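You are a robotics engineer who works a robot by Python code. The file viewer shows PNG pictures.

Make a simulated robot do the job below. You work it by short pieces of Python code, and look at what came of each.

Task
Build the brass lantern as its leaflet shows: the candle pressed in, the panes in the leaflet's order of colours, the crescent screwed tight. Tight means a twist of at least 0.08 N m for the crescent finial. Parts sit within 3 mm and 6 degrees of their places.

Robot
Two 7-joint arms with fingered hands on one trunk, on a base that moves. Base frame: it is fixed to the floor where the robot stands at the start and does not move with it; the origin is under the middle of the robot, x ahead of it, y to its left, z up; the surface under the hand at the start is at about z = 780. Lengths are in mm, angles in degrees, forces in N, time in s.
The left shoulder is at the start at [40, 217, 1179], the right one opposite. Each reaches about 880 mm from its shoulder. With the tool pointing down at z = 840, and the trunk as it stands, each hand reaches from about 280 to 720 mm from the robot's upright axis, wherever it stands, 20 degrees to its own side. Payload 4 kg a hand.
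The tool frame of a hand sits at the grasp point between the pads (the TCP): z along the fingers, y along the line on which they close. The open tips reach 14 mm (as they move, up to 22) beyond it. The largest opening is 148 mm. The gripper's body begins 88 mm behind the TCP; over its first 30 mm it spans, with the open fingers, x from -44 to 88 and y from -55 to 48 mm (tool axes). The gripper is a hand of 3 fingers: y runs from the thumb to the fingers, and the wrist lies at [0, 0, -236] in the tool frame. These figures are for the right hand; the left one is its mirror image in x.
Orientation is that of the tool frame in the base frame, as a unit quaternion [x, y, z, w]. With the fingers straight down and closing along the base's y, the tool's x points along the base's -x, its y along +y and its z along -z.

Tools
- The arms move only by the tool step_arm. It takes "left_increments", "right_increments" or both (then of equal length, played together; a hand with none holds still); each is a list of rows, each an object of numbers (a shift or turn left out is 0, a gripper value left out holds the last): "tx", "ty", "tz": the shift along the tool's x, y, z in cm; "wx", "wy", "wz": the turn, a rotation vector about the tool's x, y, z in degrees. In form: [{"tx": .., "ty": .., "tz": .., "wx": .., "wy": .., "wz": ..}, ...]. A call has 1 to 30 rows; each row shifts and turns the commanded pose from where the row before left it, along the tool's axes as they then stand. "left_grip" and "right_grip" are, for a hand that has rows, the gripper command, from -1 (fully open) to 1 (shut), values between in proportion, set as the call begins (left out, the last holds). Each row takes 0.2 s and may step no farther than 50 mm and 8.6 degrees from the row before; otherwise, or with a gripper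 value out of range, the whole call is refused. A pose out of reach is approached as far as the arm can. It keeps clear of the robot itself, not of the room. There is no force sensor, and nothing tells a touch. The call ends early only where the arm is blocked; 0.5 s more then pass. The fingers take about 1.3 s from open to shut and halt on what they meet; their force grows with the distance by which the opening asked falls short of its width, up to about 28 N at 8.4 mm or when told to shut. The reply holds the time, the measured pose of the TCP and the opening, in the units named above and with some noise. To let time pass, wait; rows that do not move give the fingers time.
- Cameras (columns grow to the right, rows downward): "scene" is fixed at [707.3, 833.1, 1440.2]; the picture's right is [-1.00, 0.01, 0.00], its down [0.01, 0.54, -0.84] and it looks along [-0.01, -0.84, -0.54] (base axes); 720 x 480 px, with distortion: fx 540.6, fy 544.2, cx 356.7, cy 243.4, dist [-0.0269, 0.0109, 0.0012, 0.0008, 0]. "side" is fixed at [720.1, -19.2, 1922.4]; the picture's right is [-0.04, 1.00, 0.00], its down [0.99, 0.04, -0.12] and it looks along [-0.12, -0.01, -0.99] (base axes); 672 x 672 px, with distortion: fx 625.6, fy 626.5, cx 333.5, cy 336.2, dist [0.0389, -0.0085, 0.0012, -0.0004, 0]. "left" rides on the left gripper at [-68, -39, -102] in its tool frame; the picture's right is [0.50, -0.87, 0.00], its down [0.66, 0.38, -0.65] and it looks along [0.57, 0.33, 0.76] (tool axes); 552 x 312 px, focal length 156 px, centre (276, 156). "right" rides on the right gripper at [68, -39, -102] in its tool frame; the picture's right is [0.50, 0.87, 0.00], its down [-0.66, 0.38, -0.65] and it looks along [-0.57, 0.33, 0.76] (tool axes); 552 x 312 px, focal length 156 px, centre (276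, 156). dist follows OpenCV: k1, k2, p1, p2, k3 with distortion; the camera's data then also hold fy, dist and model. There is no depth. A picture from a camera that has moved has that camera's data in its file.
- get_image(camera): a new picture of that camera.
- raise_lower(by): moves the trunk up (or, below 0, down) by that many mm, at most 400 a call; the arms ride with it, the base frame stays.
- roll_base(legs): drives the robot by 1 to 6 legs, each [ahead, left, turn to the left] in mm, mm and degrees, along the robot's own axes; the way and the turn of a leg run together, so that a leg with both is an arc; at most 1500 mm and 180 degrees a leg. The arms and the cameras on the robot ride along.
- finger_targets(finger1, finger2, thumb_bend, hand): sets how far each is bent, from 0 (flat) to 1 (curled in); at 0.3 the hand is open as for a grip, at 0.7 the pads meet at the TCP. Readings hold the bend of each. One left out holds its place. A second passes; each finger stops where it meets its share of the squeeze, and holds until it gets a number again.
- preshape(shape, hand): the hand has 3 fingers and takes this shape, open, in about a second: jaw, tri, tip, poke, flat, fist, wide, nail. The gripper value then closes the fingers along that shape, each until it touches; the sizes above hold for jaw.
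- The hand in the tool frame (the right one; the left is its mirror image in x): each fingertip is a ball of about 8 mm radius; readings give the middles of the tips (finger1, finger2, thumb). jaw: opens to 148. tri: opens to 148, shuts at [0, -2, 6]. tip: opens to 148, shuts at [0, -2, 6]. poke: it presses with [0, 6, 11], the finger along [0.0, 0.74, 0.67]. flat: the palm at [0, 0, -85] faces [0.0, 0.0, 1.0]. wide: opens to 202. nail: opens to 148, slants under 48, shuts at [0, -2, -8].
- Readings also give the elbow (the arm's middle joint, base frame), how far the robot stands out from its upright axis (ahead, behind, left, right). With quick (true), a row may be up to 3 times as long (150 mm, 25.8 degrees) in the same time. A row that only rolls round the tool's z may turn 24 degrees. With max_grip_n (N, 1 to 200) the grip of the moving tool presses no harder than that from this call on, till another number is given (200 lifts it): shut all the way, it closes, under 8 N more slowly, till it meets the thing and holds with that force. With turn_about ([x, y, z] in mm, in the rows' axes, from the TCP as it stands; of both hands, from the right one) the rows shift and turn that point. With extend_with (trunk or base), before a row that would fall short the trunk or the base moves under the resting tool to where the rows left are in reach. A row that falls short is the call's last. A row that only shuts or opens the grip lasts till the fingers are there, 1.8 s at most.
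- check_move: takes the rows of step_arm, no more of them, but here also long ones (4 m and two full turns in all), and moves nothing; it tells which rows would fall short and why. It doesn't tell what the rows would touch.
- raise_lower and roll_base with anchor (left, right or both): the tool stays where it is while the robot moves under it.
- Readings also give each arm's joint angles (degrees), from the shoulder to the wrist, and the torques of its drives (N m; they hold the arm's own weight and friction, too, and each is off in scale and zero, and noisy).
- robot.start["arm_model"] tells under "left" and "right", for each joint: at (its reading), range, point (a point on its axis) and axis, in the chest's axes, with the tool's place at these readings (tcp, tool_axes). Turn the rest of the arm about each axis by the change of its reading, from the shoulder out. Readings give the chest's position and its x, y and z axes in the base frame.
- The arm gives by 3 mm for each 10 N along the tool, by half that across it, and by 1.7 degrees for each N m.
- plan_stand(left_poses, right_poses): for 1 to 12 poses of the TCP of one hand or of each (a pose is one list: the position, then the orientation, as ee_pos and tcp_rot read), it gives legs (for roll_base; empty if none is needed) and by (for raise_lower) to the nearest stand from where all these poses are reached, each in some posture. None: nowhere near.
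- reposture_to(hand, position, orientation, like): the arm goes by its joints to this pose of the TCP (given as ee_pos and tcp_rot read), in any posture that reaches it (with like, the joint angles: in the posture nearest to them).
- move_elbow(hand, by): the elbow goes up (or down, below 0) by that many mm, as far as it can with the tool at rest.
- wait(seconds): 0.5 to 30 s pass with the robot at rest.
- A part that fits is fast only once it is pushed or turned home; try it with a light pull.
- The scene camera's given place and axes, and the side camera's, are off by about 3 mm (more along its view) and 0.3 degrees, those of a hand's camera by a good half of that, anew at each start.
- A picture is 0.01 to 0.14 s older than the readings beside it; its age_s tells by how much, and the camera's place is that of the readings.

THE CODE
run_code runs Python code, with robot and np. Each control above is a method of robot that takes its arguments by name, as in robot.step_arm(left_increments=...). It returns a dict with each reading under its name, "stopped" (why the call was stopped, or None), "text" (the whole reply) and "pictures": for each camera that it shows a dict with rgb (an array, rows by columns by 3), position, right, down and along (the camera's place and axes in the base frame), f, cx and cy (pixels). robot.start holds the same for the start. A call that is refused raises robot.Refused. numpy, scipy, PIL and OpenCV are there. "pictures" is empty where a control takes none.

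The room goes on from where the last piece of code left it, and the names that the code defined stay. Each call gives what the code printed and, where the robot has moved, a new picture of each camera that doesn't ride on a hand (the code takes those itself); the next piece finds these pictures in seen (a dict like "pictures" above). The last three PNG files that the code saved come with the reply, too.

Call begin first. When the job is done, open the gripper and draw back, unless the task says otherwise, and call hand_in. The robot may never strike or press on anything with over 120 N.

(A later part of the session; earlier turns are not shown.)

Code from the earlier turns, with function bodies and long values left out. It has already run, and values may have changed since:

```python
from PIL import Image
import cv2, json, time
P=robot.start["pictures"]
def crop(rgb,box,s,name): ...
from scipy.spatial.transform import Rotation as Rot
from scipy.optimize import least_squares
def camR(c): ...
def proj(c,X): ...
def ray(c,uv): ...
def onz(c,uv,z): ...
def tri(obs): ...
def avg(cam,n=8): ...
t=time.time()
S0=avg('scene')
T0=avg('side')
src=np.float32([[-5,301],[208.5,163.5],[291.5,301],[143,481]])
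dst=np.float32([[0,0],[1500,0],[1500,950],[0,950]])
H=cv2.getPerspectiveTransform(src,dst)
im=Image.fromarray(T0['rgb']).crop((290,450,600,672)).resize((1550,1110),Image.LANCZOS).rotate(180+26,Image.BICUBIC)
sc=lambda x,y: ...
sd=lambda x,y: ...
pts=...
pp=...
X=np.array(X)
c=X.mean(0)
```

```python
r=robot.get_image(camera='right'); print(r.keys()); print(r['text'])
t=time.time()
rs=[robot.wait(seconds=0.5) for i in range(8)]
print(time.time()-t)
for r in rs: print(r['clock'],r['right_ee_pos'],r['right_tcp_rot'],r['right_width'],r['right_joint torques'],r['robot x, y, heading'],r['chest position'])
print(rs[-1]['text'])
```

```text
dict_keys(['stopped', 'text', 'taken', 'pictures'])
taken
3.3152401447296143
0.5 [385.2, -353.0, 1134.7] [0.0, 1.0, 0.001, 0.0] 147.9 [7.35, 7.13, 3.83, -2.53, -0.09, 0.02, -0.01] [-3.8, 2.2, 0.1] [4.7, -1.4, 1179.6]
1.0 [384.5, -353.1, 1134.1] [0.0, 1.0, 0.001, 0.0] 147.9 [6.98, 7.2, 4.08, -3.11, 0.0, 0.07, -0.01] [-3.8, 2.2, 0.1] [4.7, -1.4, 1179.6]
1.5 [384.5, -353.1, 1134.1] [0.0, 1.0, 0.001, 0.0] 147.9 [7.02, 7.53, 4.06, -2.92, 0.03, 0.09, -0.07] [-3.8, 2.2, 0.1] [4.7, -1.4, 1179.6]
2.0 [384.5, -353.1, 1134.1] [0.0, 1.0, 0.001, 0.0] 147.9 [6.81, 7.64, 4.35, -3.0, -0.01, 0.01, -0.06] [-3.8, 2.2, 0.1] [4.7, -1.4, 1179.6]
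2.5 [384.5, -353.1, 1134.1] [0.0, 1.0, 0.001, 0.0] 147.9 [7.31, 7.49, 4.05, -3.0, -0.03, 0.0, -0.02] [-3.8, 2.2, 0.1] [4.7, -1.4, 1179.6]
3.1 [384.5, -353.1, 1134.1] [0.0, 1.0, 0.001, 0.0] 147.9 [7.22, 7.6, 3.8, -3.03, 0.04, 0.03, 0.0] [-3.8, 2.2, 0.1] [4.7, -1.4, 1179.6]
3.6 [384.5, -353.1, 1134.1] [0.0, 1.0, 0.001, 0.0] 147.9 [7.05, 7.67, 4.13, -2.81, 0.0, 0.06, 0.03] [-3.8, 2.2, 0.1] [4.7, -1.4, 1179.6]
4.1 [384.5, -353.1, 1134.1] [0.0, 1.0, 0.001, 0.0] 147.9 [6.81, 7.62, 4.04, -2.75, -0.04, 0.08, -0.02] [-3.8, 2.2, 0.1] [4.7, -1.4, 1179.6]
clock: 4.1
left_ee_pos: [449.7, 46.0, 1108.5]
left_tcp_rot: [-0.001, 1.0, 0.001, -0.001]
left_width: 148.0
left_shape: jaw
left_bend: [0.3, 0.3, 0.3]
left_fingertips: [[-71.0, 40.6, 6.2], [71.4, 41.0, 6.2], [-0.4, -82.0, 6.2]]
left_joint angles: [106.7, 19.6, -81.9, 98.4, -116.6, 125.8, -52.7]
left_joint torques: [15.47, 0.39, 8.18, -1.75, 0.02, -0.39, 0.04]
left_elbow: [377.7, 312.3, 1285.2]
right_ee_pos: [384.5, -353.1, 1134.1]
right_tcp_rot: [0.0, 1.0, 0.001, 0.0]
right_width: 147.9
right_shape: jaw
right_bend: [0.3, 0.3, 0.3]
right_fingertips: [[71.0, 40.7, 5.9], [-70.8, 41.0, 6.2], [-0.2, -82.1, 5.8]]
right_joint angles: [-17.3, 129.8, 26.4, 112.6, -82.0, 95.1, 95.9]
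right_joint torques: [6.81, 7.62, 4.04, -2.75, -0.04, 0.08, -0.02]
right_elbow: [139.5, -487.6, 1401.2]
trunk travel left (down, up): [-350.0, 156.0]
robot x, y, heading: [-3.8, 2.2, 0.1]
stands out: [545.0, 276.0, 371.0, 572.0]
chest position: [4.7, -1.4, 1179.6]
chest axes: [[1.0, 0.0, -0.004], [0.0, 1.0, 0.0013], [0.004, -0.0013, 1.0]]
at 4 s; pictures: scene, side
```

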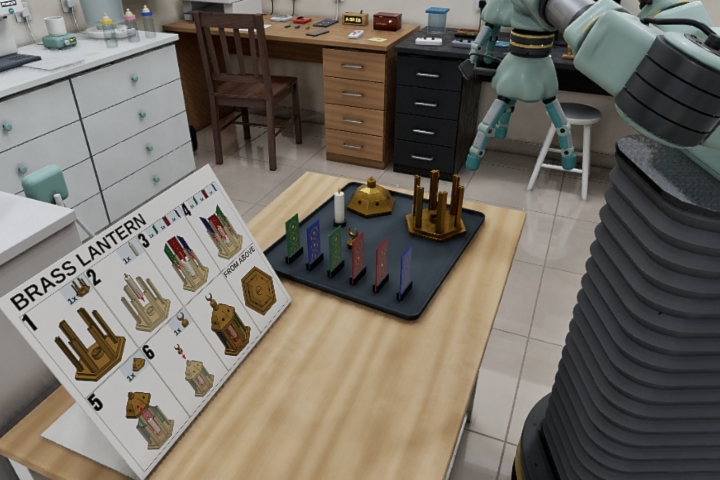

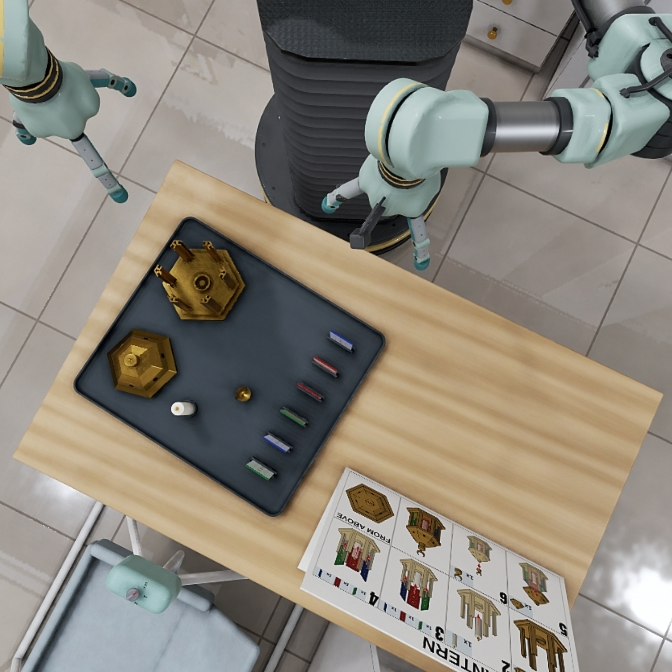

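```python
R0=np.diag([-1.,1,-1])
def Rz(a): return Rot.from_euler('z',a,degrees=True).as_matrix()
def Ryaw(a): return Rz(a)@R0
def Q(R): return Rot.from_matrix(R).as_quat().tolist()
def pose(p,R): return [float(x) for x in p]+Q(R)
rp=[pose((827,-138,870),Ryaw(60.6)),pose((827,-138,1000),Ryaw(60.6)),pose((601,-10,870),Ryaw(60.6)),pose((731,-281,850),Ryaw(0)),pose((700,-183,795),Ryaw(0)),pose((653,-367,840),Ryaw(0)),pose((505,-267,860),Ryaw(0)),pose((505,-267,1010),Ryaw(90)),pose((460,-267,900),Ryaw(-90))]
print(robot.plan_stand(right_poses=rp)['text'])
print(robot.plan_stand(right_poses=rp,left_poses=[pose((505,-267,900),Ryaw(0))])['text'])
print(robot.plan_stand(right_poses=[rp[0]])['text'])
print(onz(T0,(255,150),100),onz(T0,(370,250),100),onz(T0,(440,215),100))
crop(T0['rgb'],(220,0,500,290),4,'a.png')
```

```text
legs: [[150.0, 75.0, 0.0], [0.0, 0.0, 30.0]]
by: 100.0
legs: None
by: None
legs: [[225.0, 225.0, 0.0], [0.0, 0.0, 30.0]]
by: 0.0
[ -51.24 -290.95  100.  ] [242.36  68.78 100.  ] [126.36 274.22 100.  ]
at 4 s; pictures: scene, side, a.png
```

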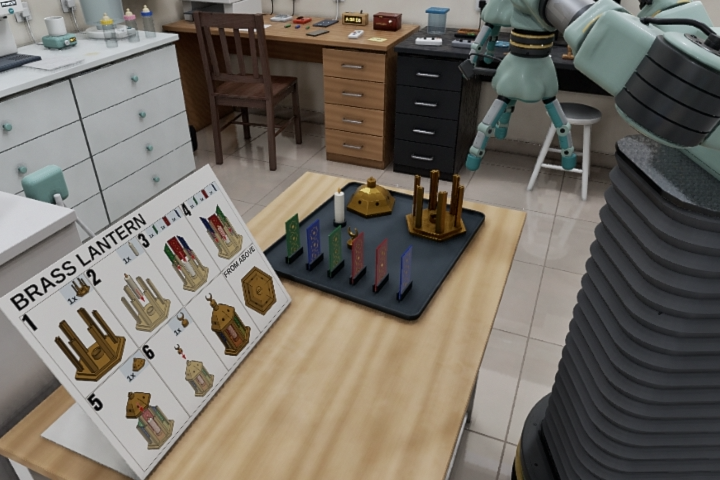

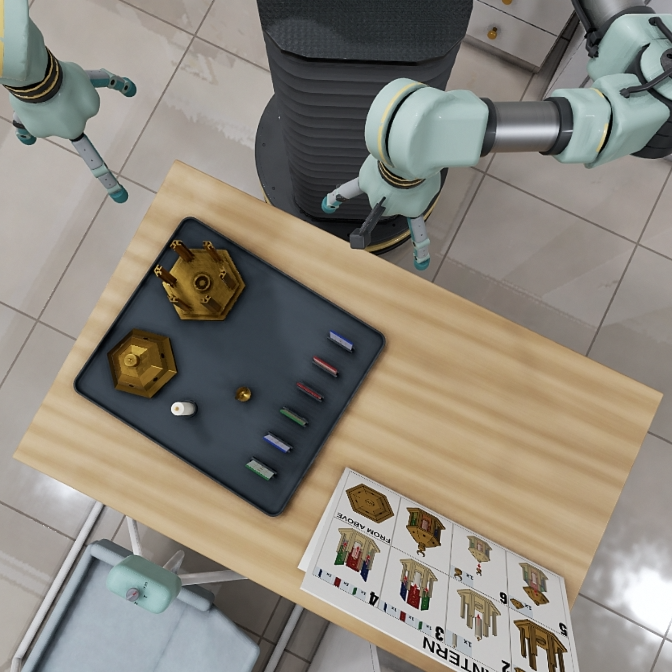

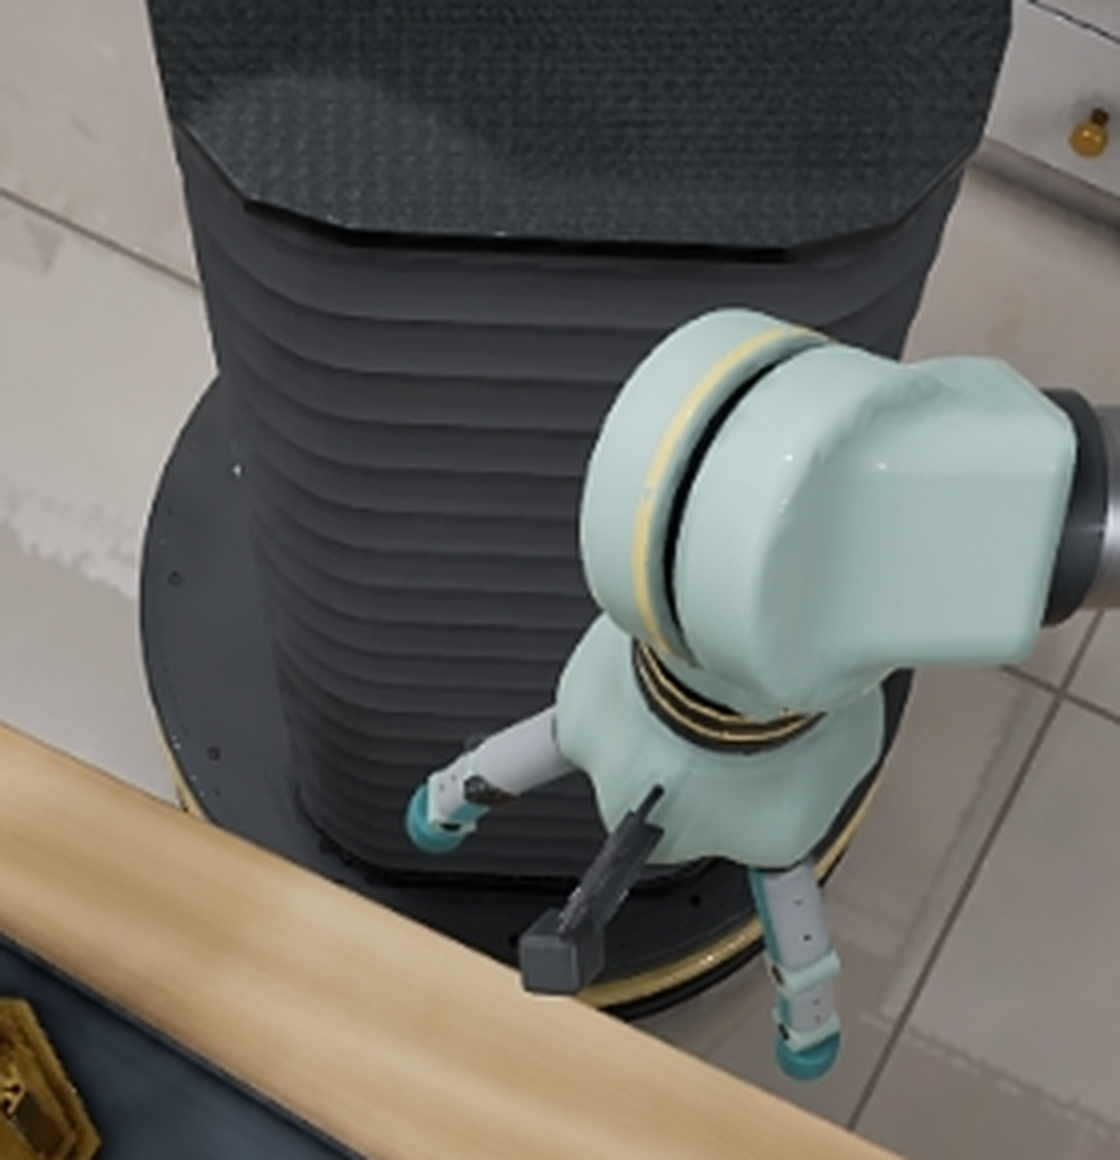

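```python
AM=robot.start['arm_model']
def fk(h,q):
    m=AM[h]; R=np.eye(3); t=np.zeros(3); pts=[]
    for i in range(7):
        a=np.array(m['axis'][i]); a=a/np.linalg.norm(a); p=np.array(m['point'][i])
        pts.append(R@p+t)
        Ri=Rot.from_rotvec(a*np.radians(q[i]-m['at'][i])).as_matrix()
        t=t+R@(p-Ri@p); R=R@Ri
    return R@np.array(m['tcp'])+t, R@np.array(m['tool_axes']).T, np.array(pts)
def ik(h,p,R,chest,hd,q0):
    pc=Rz(hd).T@(np.array(p)-chest); Rc=Rz(hd).T@R
    rg=np.array(AM[h]['range'])
    def f(q):
        a,b,_=fk(h,q); return np.r_[a-pc,200*Rot.from_matrix(b@Rc.T).as_rotvec(),0.003*(q-q0)]
    s=least_squares(f,np.clip(q0,rg[:,0]+1,rg[:,1]-1),bounds=(rg[:,0],rg[:,1]))
    return s.x,np.linalg.norm(s.fun[:6])
q0=np.array(AM['right']['at'])
print(fk('right',q0)[:2])
for stand in [(150,75,30,100),(100,0,0,0),(120,30,0,0),(120,30,10,0),(130,50,20,0),(130,50,20,50)]:
    print(stand)
    for ps in rp:
        q,e=ik('right',ps[:3],Rot.from_quat(ps[3:]).as_matrix(),np.array([stand[0]+8,stand[1],1179.6+stand[3]]),stand[2],q0); print('  ',ps[:3],q.round(0),round(e,1))
# column plate
for uv in [(264,30),(282,51),(308,59),(417,63),(445,56),(465,37)]: print(uv,onz(T0,uv,1100),onz(T0,uv,1050))
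crop(S0['rgb'],(560,100,720,260),5,'a.png')
```

```text
(array([ 376.3, -349.7,  -40. ]), array([[-1.  ,  0.  ,  0.01],
       [ 0.  ,  1.  , -0.  ],
       [-0.01, -0.  , -1.  ]]))
(150, 75, 30, 100)
   [827.0, -138.0, 870.0] [-66. 136.   0.  84. -45.  28.  45.] 34.2
   [827.0, -138.0, 1000.0] [-59. 122.  27.  80. -83.  70.  46.] 0.0
   [601.0, -10.0, 870.0] [ -66.  147.    8.  125. -131.   26.  152.] 17.4
   [731.0, -281.0, 850.0] [-66. 104.  16.  87. -89.  47. 109.] 0.0
   [700.0, -183.0, 795.0] [ -66.  119.    0.  103. -101.   20.  153.] 42.9
   [653.0, -367.0, 840.0] [-28. 102. -37.  92. -78.  31. 101.] 0.0
   [505.0, -267.0, 860.0] [  -4.  104.  -66.  132. -151.   38.  172.] 0.0
   [505.0, -267.0, 1010.0] [   5.  131.  -66.  143. -113.   28.   58.] 0.0
   [460.0, -267.0, 900.0] [-39. 119. -53. 142.  -2. -35. 156.] 0.0
(100, 0, 0, 0)
   [827.0, -138.0, 870.0] [-66. 147.  41.  90. -80.  37.  64.] 164.8
   [827.0, -138.0, 1000.0] [-66. 147.  56.  82. -85.  58.  55.] 127.0
   [601.0, -10.0, 870.0] [-66. 147.  49. 117. -98.  41.  97.] 132.2
   [731.0, -281.0, 850.0] [-66. 147.  29.  86. -72.  43. 110.] 70.1
   [700.0, -183.0, 795.0] [-66. 147.  30. 100. -85.  31. 134.] 115.9
   [653.0, -367.0, 840.0] [-66. 147.  17.  84. -60.  44.  96.] 16.1
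   [505.0, -267.0, 860.0] [ -66.  135.   37.  121. -109.   60.  144.] 0.0
   [505.0, -267.0, 1010.0] [-42. 136.  36. 122. -88.  72.  36.] 0.0
   [460.0, -267.0, 900.0] [-43. 147.  -4. 126. -28.  15. 172.] 61.9
(120, 30, 0, 0)
   [827.0, -138.0, 870.0] [-66. 147.  39.  89. -79.  39.  61.] 141.1
   [827.0, -138.0, 1000.0] [-66. 147.  56.  80. -85.  63.  51.] 103.7
   [601.0, -10.0, 870.0] [-66. 147.  48. 118. -99.  44.  96.] 108.0
   [731.0, -281.0, 850.0] [-66. 147.  26.  84. -69.  44. 105.] 51.9
   [700.0, -183.0, 795.0] [-66. 147.  28. 100. -83.  32. 132.] 94.9
   [653.0, -367.0, 840.0] [-66. 147.  13.  82. -53.  44.  88.] 3.4
   [505.0, -267.0, 860.0] [ -64.  129.   35.  124. -112.   62.  141.] 0.0
   [505.0, -267.0, 1010.0] [-37. 130.  31. 125. -90.  74.  33.] 0.0
   [460.0, -267.0, 900.0] [-41. 147. -10. 129. -29.  12. 172.] 51.9
(120, 30, 10, 0)
   [827.0, -138.0, 870.0] [-66. 147.  31.  81. -70.  45.  55.] 81.3
   [827.0, -138.0, 1000.0] [-66. 147.  50.  68. -84.  78.  42.] 45.0
   [601.0, -10.0, 870.0] [-66. 147.  44. 116. -99.  50. 101.] 55.5
   [731.0, -281.0, 850.0] [-66. 147.  12.  77. -51.  47.  92.] 5.8
   [700.0, -183.0, 795.0] [-66. 147.  18.  97. -74.  32. 129.] 44.5
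   [653.0, -367.0, 840.0] [-64. 122.  26.  90. -87.  58. 101.] 0.0
   [505.0, -267.0, 860.0] [ -55.  113.   26.  131. -120.   68.  142.] 0.0
   [505.0, -267.0, 1010.0] [-20. 118.  16. 132. -96.  81.  35.] 0.0
   [460.0, -267.0, 900.0] [-37. 147. -14. 142.  70. -21. 100.] 0.0
(130, 50, 20, 0)
   [827.0, -138.0, 870.0] [-66. 147.  16.  72. -53.  51.  40.] 21.0
   [827.0, -138.0, 1000.0] [-62. 143.  36.  62. -77.  86.  32.] 0.0
   [601.0, -10.0, 870.0] [ -66.  145.   39.  119. -103.   57.  108.] 0.0
   [731.0, -281.0, 850.0] [-62. 120.  24.  86. -86.  61. 104.] 0.0
   [700.0, -183.0, 795.0] [-66. 142.   8.  95. -65.  31. 124.] 0.0
   [653.0, -367.0, 840.0] [ -38.  100.    8.   96. -104.   70.   99.] 0.0
   [505.0, -267.0, 860.0] [  -8.  107.  -29.  137. -123.   61.  143.] 0.0
   [505.0, -267.0, 1010.0] [ 14. 125. -27. 138. -92.  70.  31.] 0.0
   [460.0, -267.0, 900.0] [-34. 147. -40. 144.  -7.  -9. 161.] 9.9
(130, 50, 20, 50)
   [827.0, -138.0, 870.0] [-66. 147.  11.  79. -49.  37.  46.] 46.9
   [827.0, -138.0, 1000.0] [-66. 143.  33.  63. -72.  78.  34.] 0.0
   [601.0, -10.0, 870.0] [ -66.  147.   29.  119. -105.   41.  116.] 22.8
   [731.0, -281.0, 850.0] [-66. 133.   5.  82. -53.  38.  96.] 0.0
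   [700.0, -183.0, 795.0] [-66. 145.   0. 100. -62.  15. 130.] 39.9
   [653.0, -367.0, 840.0] [-57. 104.  15.  92. -96.  55. 103.] 0.0
   [505.0, -267.0, 860.0] [ -21.  100.  -21.  133. -132.   63.  144.] 0.0
   [505.0, -267.0, 1010.0] [  5. 123. -30. 140. -99.  59.  41.] 0.0
   [460.0, -267.0, 900.0] [-48. 144. -35. 144.  -9. -25. 172.] 1.1
(264, 30) [ 198.67 -138.86 1100.  ] [ 166.97 -146.13 1050.  ]
(282, 51) [ 228.14 -112.28 1100.  ] [ 198.23 -117.94 1050.  ]
(308, 59) [ 238.11  -75.66 1100.  ] [ 208.81  -79.1  1050.  ]
(417, 63) [ 237.46   75.57 1100.  ] [ 208.11   81.34 1050.  ]
(445, 56) [ 225.75  114.01 1100.  ] [ 195.69  122.11 1050.  ]
(465, 37) [ 196.99  140.97 1100.  ] [ 165.18  150.71 1050.  ]
at 4 s; pictures: a.png
```

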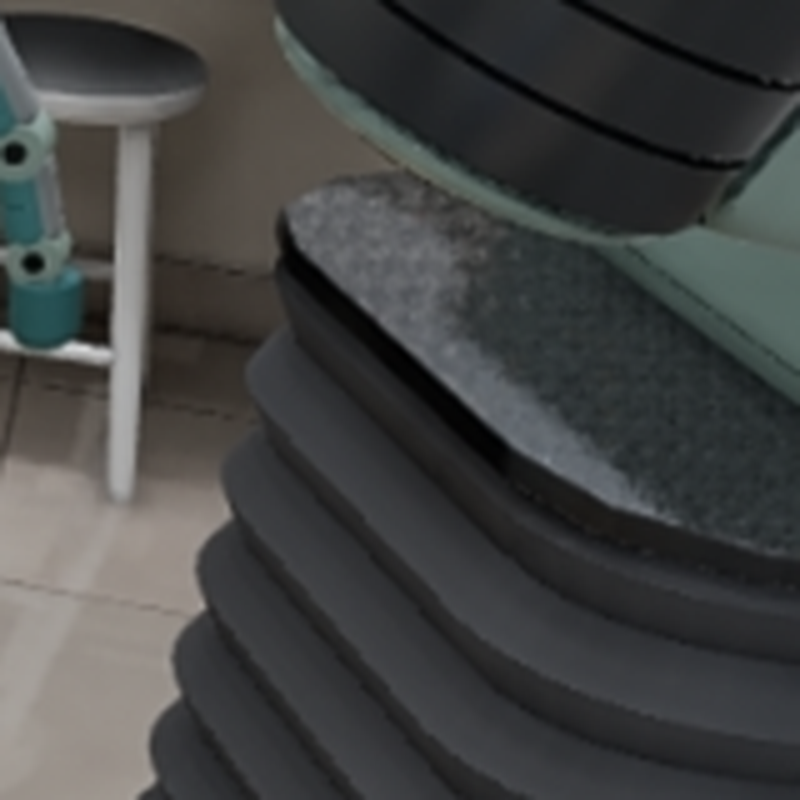

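```python
print(tri([(S0,(560+283/5,100+212/5)),(T0,(308,59))]),tri([(S0,(560+507/5,100+450/5)),(T0,(417,63))]))
rng=np.random.default_rng(0)
def iks(h,p,R,chest,hd,n=25):
    rg=np.array(AM[h]['range']); out=[]
    for i in range(n):
        q,e=ik(h,p,R,chest,hd,rng.uniform(rg[:,0],rg[:,1]))
        if e<0.5: out.append(q)
    return out
for p,y in [((731,-281,850),0),((505,-267,900),0),((790,-110,880),60)]:
    print(p)
    for q in sorted(iks('right',p,Ryaw(y),np.array([150,0,1179.6]),0),key=lambda q:q[0]): print('  ',q.round(0),fk('right',q)[2][3])
```

```text
(array([ 222.04,  -78.36, 1068.13]), [[1.4, -0.5], [-0.4, 1.7]]) (array([ 213.13,   80.06, 1053.49]), [[1.8, -0.6], [-0.7, 1.9]])
(731, -281, 850)
   [  50.   17.  -16.   72.  100. -164.   -6.] [ 324.86 -313.66 -200.74]
   [  50.   17.  -16.   72.  100. -164.   -6.] [ 324.86 -313.66 -200.74]
   [ 52.  -6.  24.  72.  80. 164.  -8.] [ 339.95 -188.47 -200.83]
   [ 53.  24. -30.  72. 162. 147.  50.] [ 324.14 -351.03 -178.89]
   [  57.   28.  -41.   72.  103. -137.  -14.] [ 325.06 -372.39 -158.9 ]
   [  62.   32.  -53.   72. -164.  126.   74.] [ 327.19 -391.07 -133.58]
   [  62.   33.  -54.   72.  106. -125.  -17.] [ 327.54 -392.76 -130.6 ]
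   [  64.   34.  -59.   72. -157.  121.   79.] [ 328.66 -398.23 -120.2 ]
   [  69.   36.  -68.   72.  109. -114.  -20.] [ 331.33 -406.35  -99.43]
   [ 88. -23. 105.  72.  61.  88.  15.] [382.37 -99.08 -19.33]
   [  98.  -18.  126.   72.  -90.  -72. -116.] [ 388.56 -122.4    32.11]
   [ 105.  -10.  147.   72. -116.  -57. -112.] [ 390.85 -164.88   74.7 ]
   [ 105.   25. -147.   72.  -69.   59.  100.] [ 366.44 -357.22   68.15]
(505, -267, 900)
   [ -66.  126.   48.  132. -115.   76.  142.] [ 255.52 -497.69   78.59]
   [ -54.  136.   29.  132. -107.   57.  149.] [ 270.43 -459.48  140.25]
   [-48. 147.  16. 132. 101. -39.  -5.] [ 285.7  -406.98  187.81]
   [-48. 147.  16. 132. -99.  39. 155.] [ 285.67 -407.    187.83]
   [  47.   52.  -44.  132. -164.  149.   95.] [ 224.7  -491.98 -146.45]
   [  87.   61.  -97.  132. -128.  101.  130.] [ 239.21 -519.37  -12.03]
   [ 101.   59. -115.  132. -122.   89.  136.] [ 246.33 -513.25   31.39]
   [ 109.   56. -125.  132. -118.   82.  140.] [ 251.19 -505.91   57.4 ]
   [ 123.  -23.  146.  132.  -77.  -46. -171.] [334.96 -87.47 169.27]
   [ 123.  -23.  146.  132.  -77.  -46. -171.] [334.96 -87.47 169.28]
   [123. -23. 146. 132.  78.  46. -15.] [334.92 -87.46 169.34]
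   [123. -23. 146. 132.  78.  46. -15.] [334.92 -87.46 169.34]
   [123. -23. 146. 132.  78.  46. -15.] [334.92 -87.46 169.34]
   [124. -23. 147. 132.  79.  46. -15.] [334.81 -89.9  171.36]
   [ 124.   47. -147.  132.  104.  -61.    1.] [ 266.78 -470.19  126.43]
(790, -110, 880)
   [  64.  -12.    4.   46.   45. -141.  -89.] [ 370.08 -141.89 -128.78]
   [  65.   -4.  -17.   46.   69. -140.  -80.] [ 376.57 -178.28 -127.31]
   [ 67.   1. -35.  46. 164. 134.   4.] [ 382.71 -206.26 -115.27]
   [ 68. -23.  40.  46.  88. 128. -24.] [ 363.91  -90.2  -102.49]
   [ 68. -23.  40.  46.  88. 128. -24.] [ 363.91  -90.2  -102.49]
   [  81.   10.  -83.   46. -133.  106.   32.] [ 397.01 -247.2   -48.51]
   [  84.   10.  -91.   46. -124.  102.   34.] [ 398.49 -247.77  -35.7 ]
   [  85.   10.  -93.   46.  121. -101.  -83.] [ 398.85 -247.52  -32.2 ]
   [  96.    5. -130.   46.  -79.   81.   38.] [ 401.   -225.8    23.15]
   [  99.    3. -139.   46.  -68.   77.   37.] [ 400.32 -214.96   34.3 ]
   [ 99. -23. 140.  46.  26.  77.  -1.] [378.4  -90.01  32.42]
at 4 s; pictures: none, as the robot has not moved
```

```python
L=P['left']
for uv in [(532,307),(360,318),(545,312),(255,355),(0,140),(870,283)]: print(uv,onz(L,np.array(uv)/2,0))
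for uv in [(468,45),(540,75),(575,20),(585,165),(672,235)]: print(uv,onz(T0,uv,0))
last=rs[-1]
CMD={h:[np.array(last[h+'_ee_pos'],float),Rot.from_quat(last[h+'_tcp_rot']).as_matrix()] for h in ['left','right']}
def meas(h,r=None):
    r=r or last
    return np.array(r[h+'_ee_pos'],float),Rot.from_quat(r[h+'_tcp_rot']).as_matrix()
def sync(h=None):
    for k in ([h] if h else ['left','right']): CMD[k]=list(meas(k))
def yawof(R): 
    M=R@R0.T; return np.degrees(np.arctan2(M[1,0]-M[0,1],M[0,0]+M[1,1]))
def mkrows(p0,Ra,p1,Rb,step,astep,n=None):
    rv=Rot.from_matrix(Ra.T@Rb).as_rotvec()
    n=n or max(1,int(np.ceil(max(np.linalg.norm(p1-p0)/step,np.degrees(np.linalg.norm(rv))/astep)-1e-6)))
    rows=[];R=Ra.copy()
    for i in range(n):
        t=R.T@(p1-p0)/n/10; w=np.degrees(rv)/n
        rows.append(dict(tx=float(t[0]),ty=float(t[1]),tz=float(t[2]),wx=float(w[0]),wy=float(w[1]),wz=float(w[2])))
        R=R@Rot.from_rotvec(rv/n).as_matrix()
    return rows
def show(h):
    p,R=meas(h); e=np.degrees(Rot.from_matrix(R@CMD[h][1].T).as_rotvec())
    print(h,'p',p,'err',p-CMD[h][0],'rerr',e,'yaw %.1f'%yawof(R),'w',last[h+'_width'],'q',last[h+'_joint angles'],'stop',last['stopped'])
def go(h,p=None,R=None,step=25,astep=6,grip=None,verbose=True,**kw):
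    global last
    p0,Ra=CMD[h]; p=p0.copy() if p is None else np.array(p,float); R=Ra if R is None else R
    rows=mkrows(p0,Ra,p,R,step,astep)
    for i in range(0,len(rows),30):
        a={h+'_increments':rows[i:i+30]}
        if grip is not None: a[h+'_grip']=grip
        last=robot.step_arm(**a,**kw)
        if last['stopped']:
            print('STOPPED',last['stopped']); sync(h); show(h); raise RuntimeError('stopped')
    CMD[h]=[p,R]
    if verbose: show(h)
    return last
def chk(h,p,R=None):
    p0,Ra=CMD[h]; R=Ra if R is None else R
    print(robot.check_move(**{h+'_increments':mkrows(p0,Ra,np.array(p,float),R,40,8)})['text'])
chk('left',(330,360,1110))
```

```text
(532, 307) [-311.32  603.17    0.  ]
(360, 318) [  73.76 1421.16    0.  ]
(545, 312) [-372.94  563.34    0.  ]
(255, 355) [ 186.62 2198.38    0.  ]
(0, 140) [1252.2  1798.37    0.  ]
(870, 283) [-986.72 -865.93    0.  ]
(468, 45) [-475.77  365.59    0.  ]
(540, 75) [-382.41  599.18    0.  ]
(575, 20) [-573.3  709.4    0. ]
(585, 165) [-87.66 744.24   0.  ]
(672, 235) [ 129.14 1012.66    0.  ]
every row is in reach
left fingertips at the last pose, as now bent (base frame): [[401.0, 402.0, 1104.0], [259.0, 402.0, 1104.0], [330.0, 279.0, 1104.0]]
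at 4 s; pictures: scene, side
```

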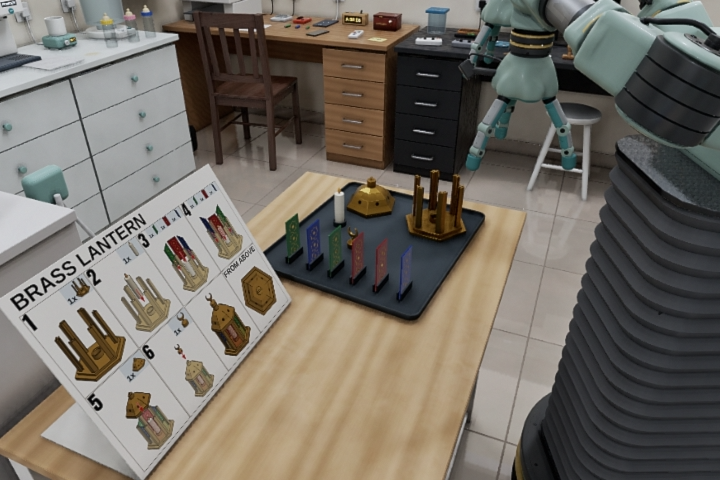

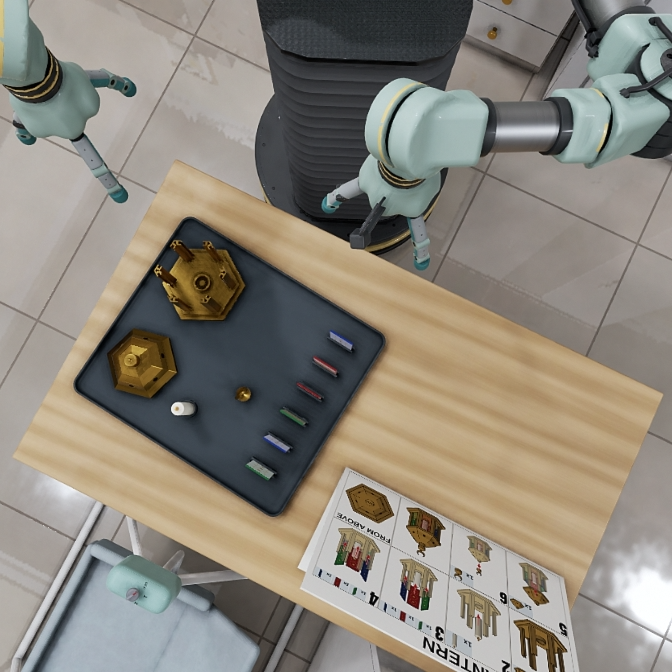

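```python
go('left',(330,340,1110))
q,e=ik('right',(420,-353,1134),Ryaw(60),np.array([4.7,-1.4,1179.6]),0,np.array([100,55,-100,110,-110,100,60.])); print(q,e)
last=robot.reposture_to(hand='right',position=[420,-353,1134],orientation=Q(Ryaw(60)),like=q.tolist())
print(last['text'])
```

```text
left p [ 329.   340.8 1109.5] err [-1.   0.8 -0.5] rerr [-0.11 -0.    0.  ] yaw 0.1 w 148.0 q [119.8, 70.7, -88.9, 126.0, -115.8, 136.9, -82.3] stop None
[ 129.07   60.29 -107.95  104.7  -112.12  126.4    28.92] 0.00021214083344089444
clock: 14.7
left_ee_pos: [329.0, 340.8, 1109.5]
left_tcp_rot: [-0.001, 1.0, 0.001, -0.001]
left_width: 148.0
left_shape: jaw
left_bend: [0.3, 0.3, 0.3]
left_fingertips: [[-71.0, 40.6, 6.2], [71.4, 41.0, 6.2], [-0.4, -82.0, 6.2]]
left_joint angles: [117.8, 70.6, -86.1, 125.9, -117.0, 138.8, -83.2]
left_joint torques: [7.3, -4.94, 6.99, -2.64, 0.09, -0.34, 0.0]
left_elbow: [170.2, 551.6, 1248.7]
right_ee_pos: [421.2, -353.2, 1133.5]
right_tcp_rot: [-0.5, 0.866, -0.001, -0.002]
right_width: 147.9
right_shape: jaw
right_bend: [0.3, 0.3, 0.3]
right_fingertips: [[71.0, 40.7, 5.9], [-70.8, 41.0, 6.2], [-0.2, -82.1, 5.8]]
right_joint angles: [129.6, 60.4, -107.1, 105.1, -112.8, 127.8, 28.6]
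right_joint torques: [9.17, -5.18, 4.5, -1.15, -0.03, 0.02, -0.07]
right_elbow: [203.2, -522.3, 1300.5]
trunk travel left (down, up): [-350.0, 156.0]
robot x, y, heading: [-3.8, 2.2, 0.1]
stands out: [503.0, 276.0, 619.0, 594.0]
chest position: [4.4, 1.1, 1177.1]
chest axes: [[1.0, 0.0, -0.0033], [0.0, 1.0, -0.0001], [0.0033, 0.0001, 1.0]]
at 15 s; pictures: scene, side
```

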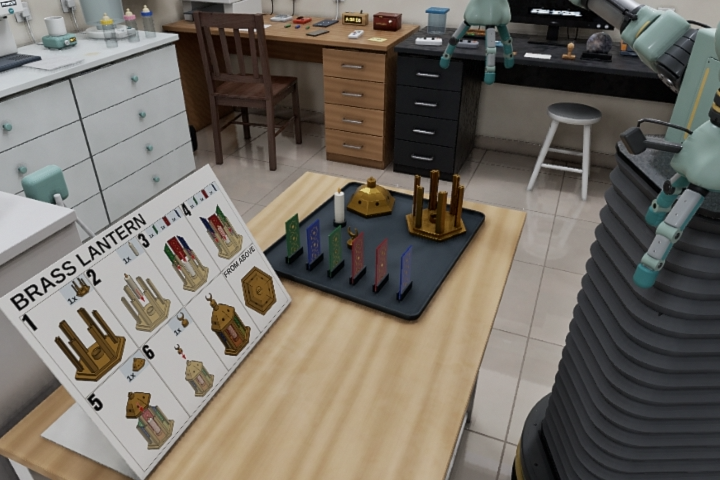

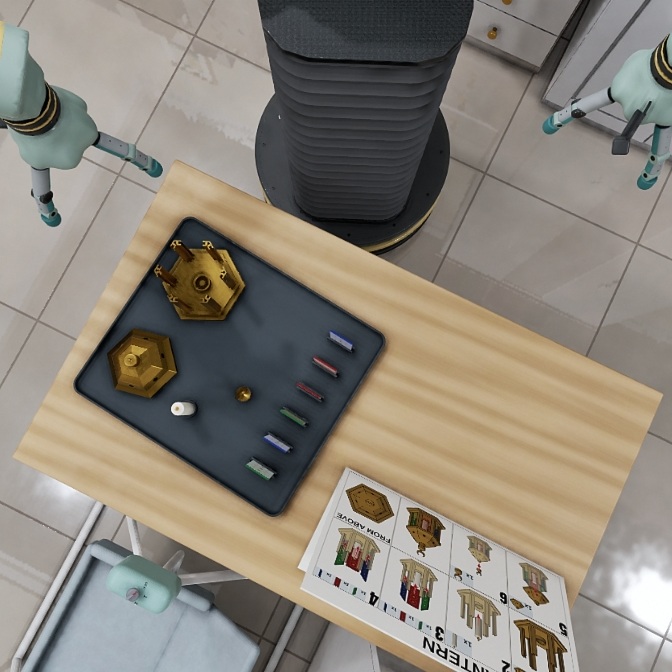

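```python
last=robot.roll_base(legs=[[110,100,0],[0,0,15]])
print(last['robot x, y, heading'],last['stopped'],last['right_ee_pos'],last['left_ee_pos'])
```

```text
[111.1, 99.9, 15.0] None [604.8, -131.1, 1134.5] [337.1, 514.8, 1111.3]
at 18 s; pictures: scene, side
```

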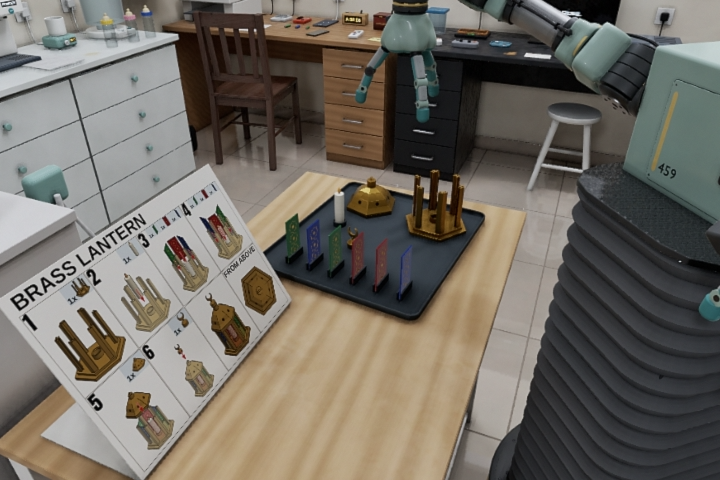

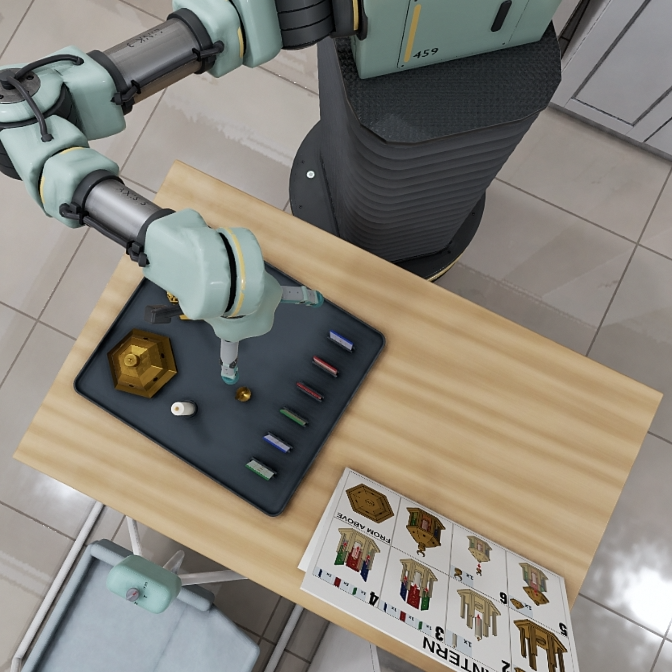

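```python
nvec=np.array([0.9146,-0.4043,0])
T=seen['side']
edge=[onz(T,uv,780)@nvec for uv in [(176,160),(430,283),(663,396)]]; print(edge)
col=[onz(T,uv,1058)@nvec for uv in [(356,115),(368,131),(387,141),(405,142)]]; print(col)
if min(edge)-max(col)>65:
    last=robot.roll_base(legs=[[42,0,0]])
    print(last['robot x, y, heading'],last['stopped'])
sync(); show('right')
```

```text
[np.float64(377.2603031938867), np.float64(377.0565765593791), np.float64(378.7718504953074)]
[np.float64(272.1973906241854), np.float64(286.103417703683), np.float64(287.438732343809), np.float64(277.33021622192666)]
[149.6, 111.2, 15.1] None
right p [ 658.8 -115.  1127.7] err [0. 0. 0.] rerr [0. 0. 0.] yaw 75.0 w 147.9 q [129.7, 60.6, -107.2, 105.3, -112.8, 128.0, 28.6] stop None
at 18 s; pictures: scene, side
```

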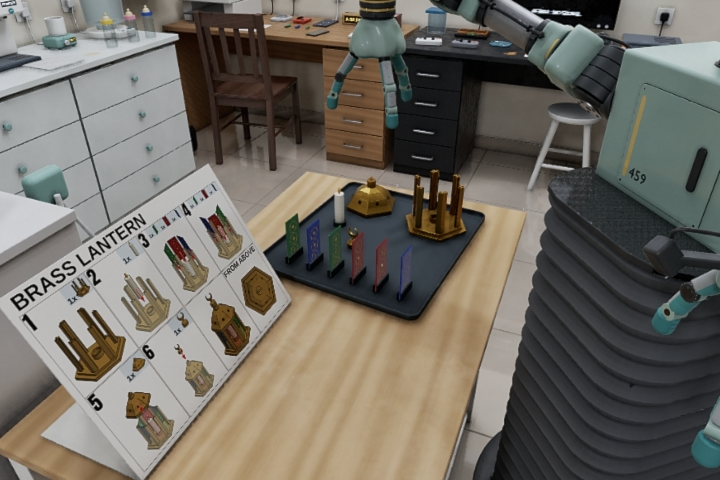

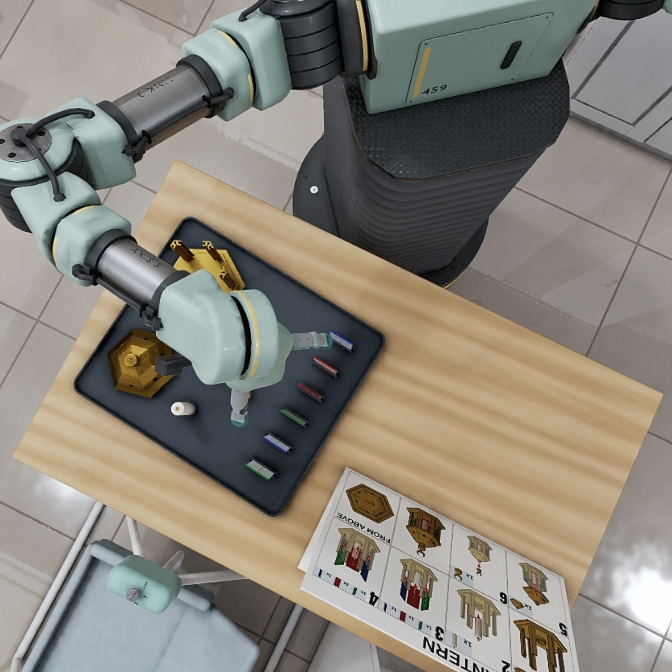

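```python
for i in range(3):
    last=robot.wait(seconds=1.5); print(last['right_ee_pos'],last['chest position'],last['chest axes'][2],last['robot x, y, heading'])
sync()
def grip(h,g,n=1,**kw):
    global last
    last=robot.step_arm(**{h+'_increments':[{}]*n,h+'_grip':g},**kw)
    print('grip',g,'w',last[h+'_width'],last[h+'_bend'],last[h+'_fingertips'],last['stopped'])
ims=[]
for g in [0,0.4,0.6,0.8,1.0]:
    grip('right',g); 
    if g in (0.6,1.0): ims.append(robot.get_image(camera='right')['pictures']['right']['rgb'])
for s in ['tip','nail']:
    last=robot.preshape(shape=s,hand='right')
    for g in [0.4,0.7,1.0]: grip('right',g)
    ims.append(robot.get_image(camera='right')['pictures']['right']['rgb'])
last=robot.preshape(shape='jaw',hand='right')
crop(np.vstack([np.hstack(ims[:2]),np.hstack(ims[2:])]),(0,0,1104,624),1.5,'a.png')
```

```text
[647.8, -120.3, 1132.4] [154.4, 113.3, 1177.3] [0.0032, 0.0009, 1.0] [149.6, 111.2, 15.1]
[647.7, -120.0, 1132.4] [154.4, 113.3, 1177.3] [0.0032, 0.0009, 1.0] [149.6, 111.2, 15.1]
[647.7, -120.0, 1132.4] [154.4, 113.3, 1177.3] [0.0032, 0.0009, 1.0] [149.6, 111.2, 15.1]
grip 0 w 73.9 [0.5, 0.5, 0.5] [[38.3, 21.9, 6.1], [-37.7, 22.0, 6.2], [0.8, -46.0, 5.9]] None
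grip 0.4 w 44.1 [0.59, 0.59, 0.58] [[25.2, 13.6, 6.2], [-24.9, 14.1, 6.1], [-0.3, -29.5, 5.7]] None
grip 0.6 w 29.5 [0.63, 0.63, 0.62] [[18.9, 10.8, 6.0], [-18.2, 11.0, 5.9], [0.7, -23.0, 6.6]] None
grip 0.8 w 14.1 [0.67, 0.67, 0.66] [[12.5, 7.3, 6.2], [-12.1, 6.8, 5.2], [0.0, -14.8, 6.0]] None
grip 1.0 w 0.0 [0.71, 0.71, 0.7] [[5.0, 2.7, 6.0], [-5.0, 3.3, 5.8], [-0.3, -5.5, 4.2]] None
grip 0.4 w 43.8 [0.59, 0.59, 0.58] [[25.0, 13.6, 7.1], [-24.8, 13.9, 5.9], [-0.4, -30.2, 6.5]] None
grip 0.7 w 21.8 [0.64, 0.64, 0.64] [[15.8, 9.9, 6.1], [-15.5, 10.5, 6.4], [0.0, -18.4, 6.6]] None
grip 1.0 w 0.0 [0.71, 0.71, 0.7] [[4.8, 4.9, 6.1], [-5.3, 4.1, 6.1], [-0.4, -3.7, 6.7]] None
grip 0.4 w 41.9 [0.62, 0.62, 0.51] [[26.7, 14.9, -8.3], [-25.6, 14.3, -7.6], [0.1, -30.2, -7.7]] None
grip 0.7 w 22.3 [0.71, 0.71, 0.57] [[14.4, 7.9, -9.8], [-14.2, 7.8, -9.9], [0.2, -19.3, -8.8]] None
grip 1.0 w 0.0 [0.75, 0.75, 0.85] [[5.2, 2.9, -7.8], [-6.1, 3.0, -8.9], [-0.2, -5.8, -9.7]] None
at 44 s; pictures: scene, side, a.png
```

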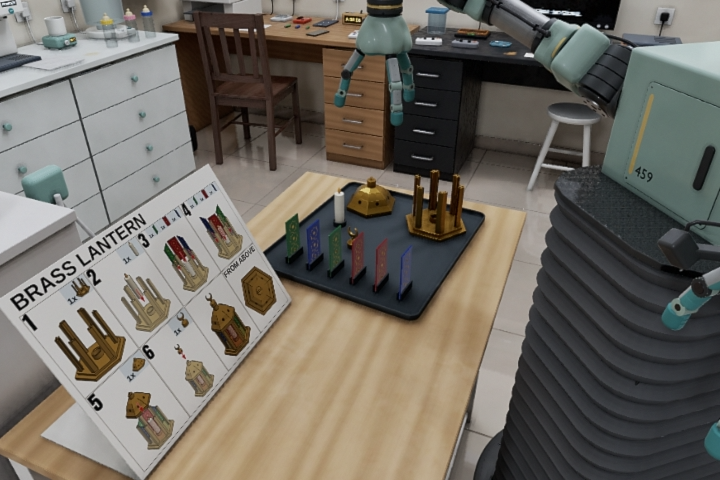

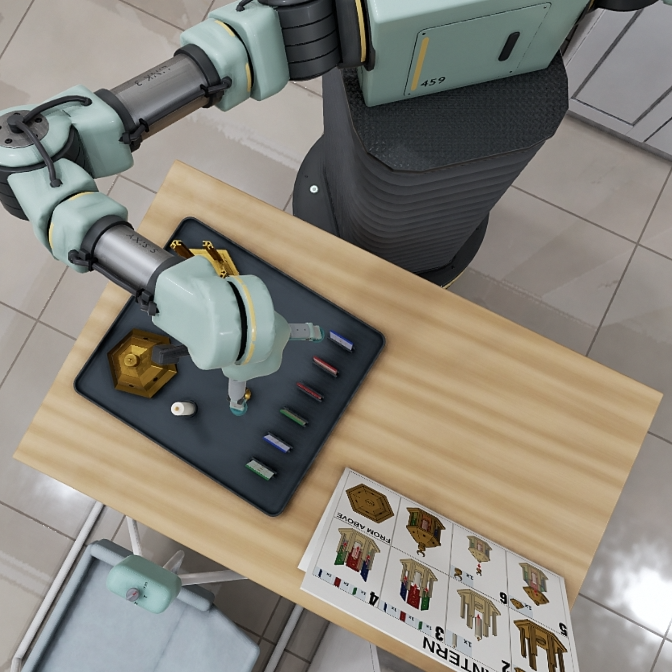

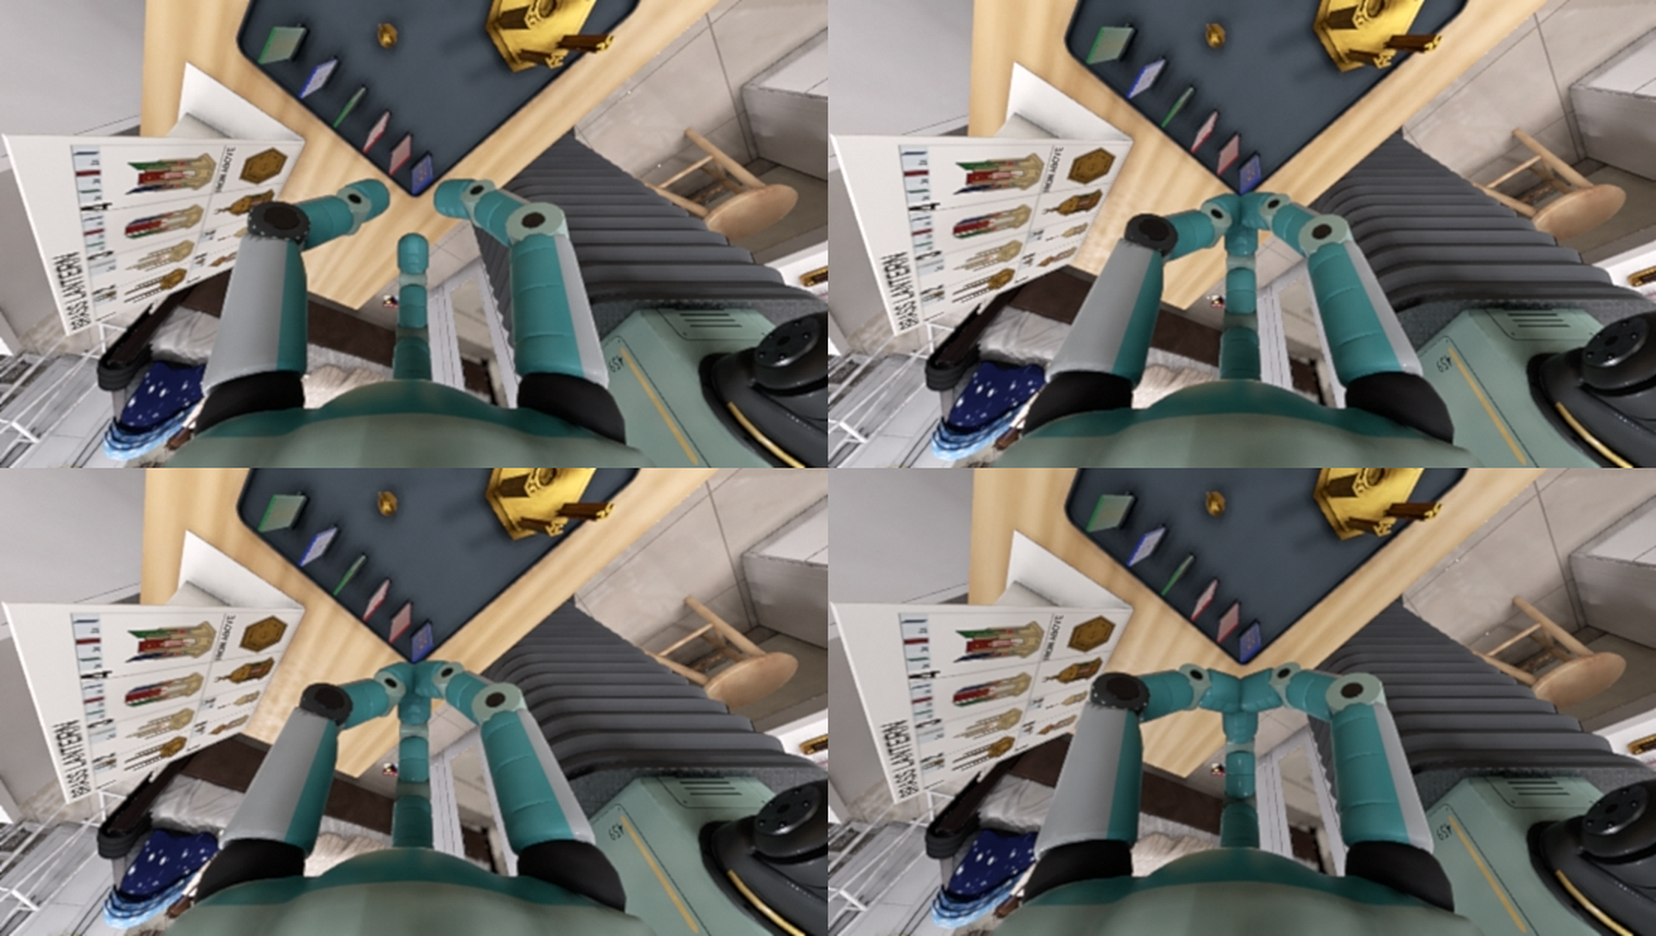

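```python
def snap(cam='right',n=3):
    c=avg(cam,n); h=cam
    if cam in('left','right'):
        c['tp'],c['tR']=meas(h); c['tips']=np.array(last[h+'_fingertips'])
    return c
def rest(t=1.0):
    global last
    last=robot.wait(seconds=t)
go('right',(505,-267,1050),Ryaw(91.5))
go('right',(505,-267,935),Ryaw(91.5)); rest(); show('right')
V=[snap()]
crop(V[0]['rgb'],(140,0,420,200),5,'a.png')
```

```text
right p [ 505.  -266.4 1048.9] err [ 0.   0.6 -1.1] rerr [ 0.16  0.   -0.04] yaw 91.5 w 147.2 q [136.7, 98.3, -106.0, 130.5, -143.4, 158.8, -18.9] stop None
right p [ 504.5 -267.5  936. ] err [-0.5 -0.5  1. ] rerr [-0.    0.16 -0.04] yaw 91.5 w 147.2 q [127.6, 105.3, -120.5, 134.5, -136.6, 125.7, 0.9] stop None
right p [ 504.6 -267.6  935.7] err [-0.4 -0.6  0.7] rerr [-0.    0.16 -0.04] yaw 91.5 w 147.2 q [127.7, 105.3, -120.6, 134.5, -136.7, 125.6, 0.9] stop None
at 49 s; pictures: scene, side, a.png
```

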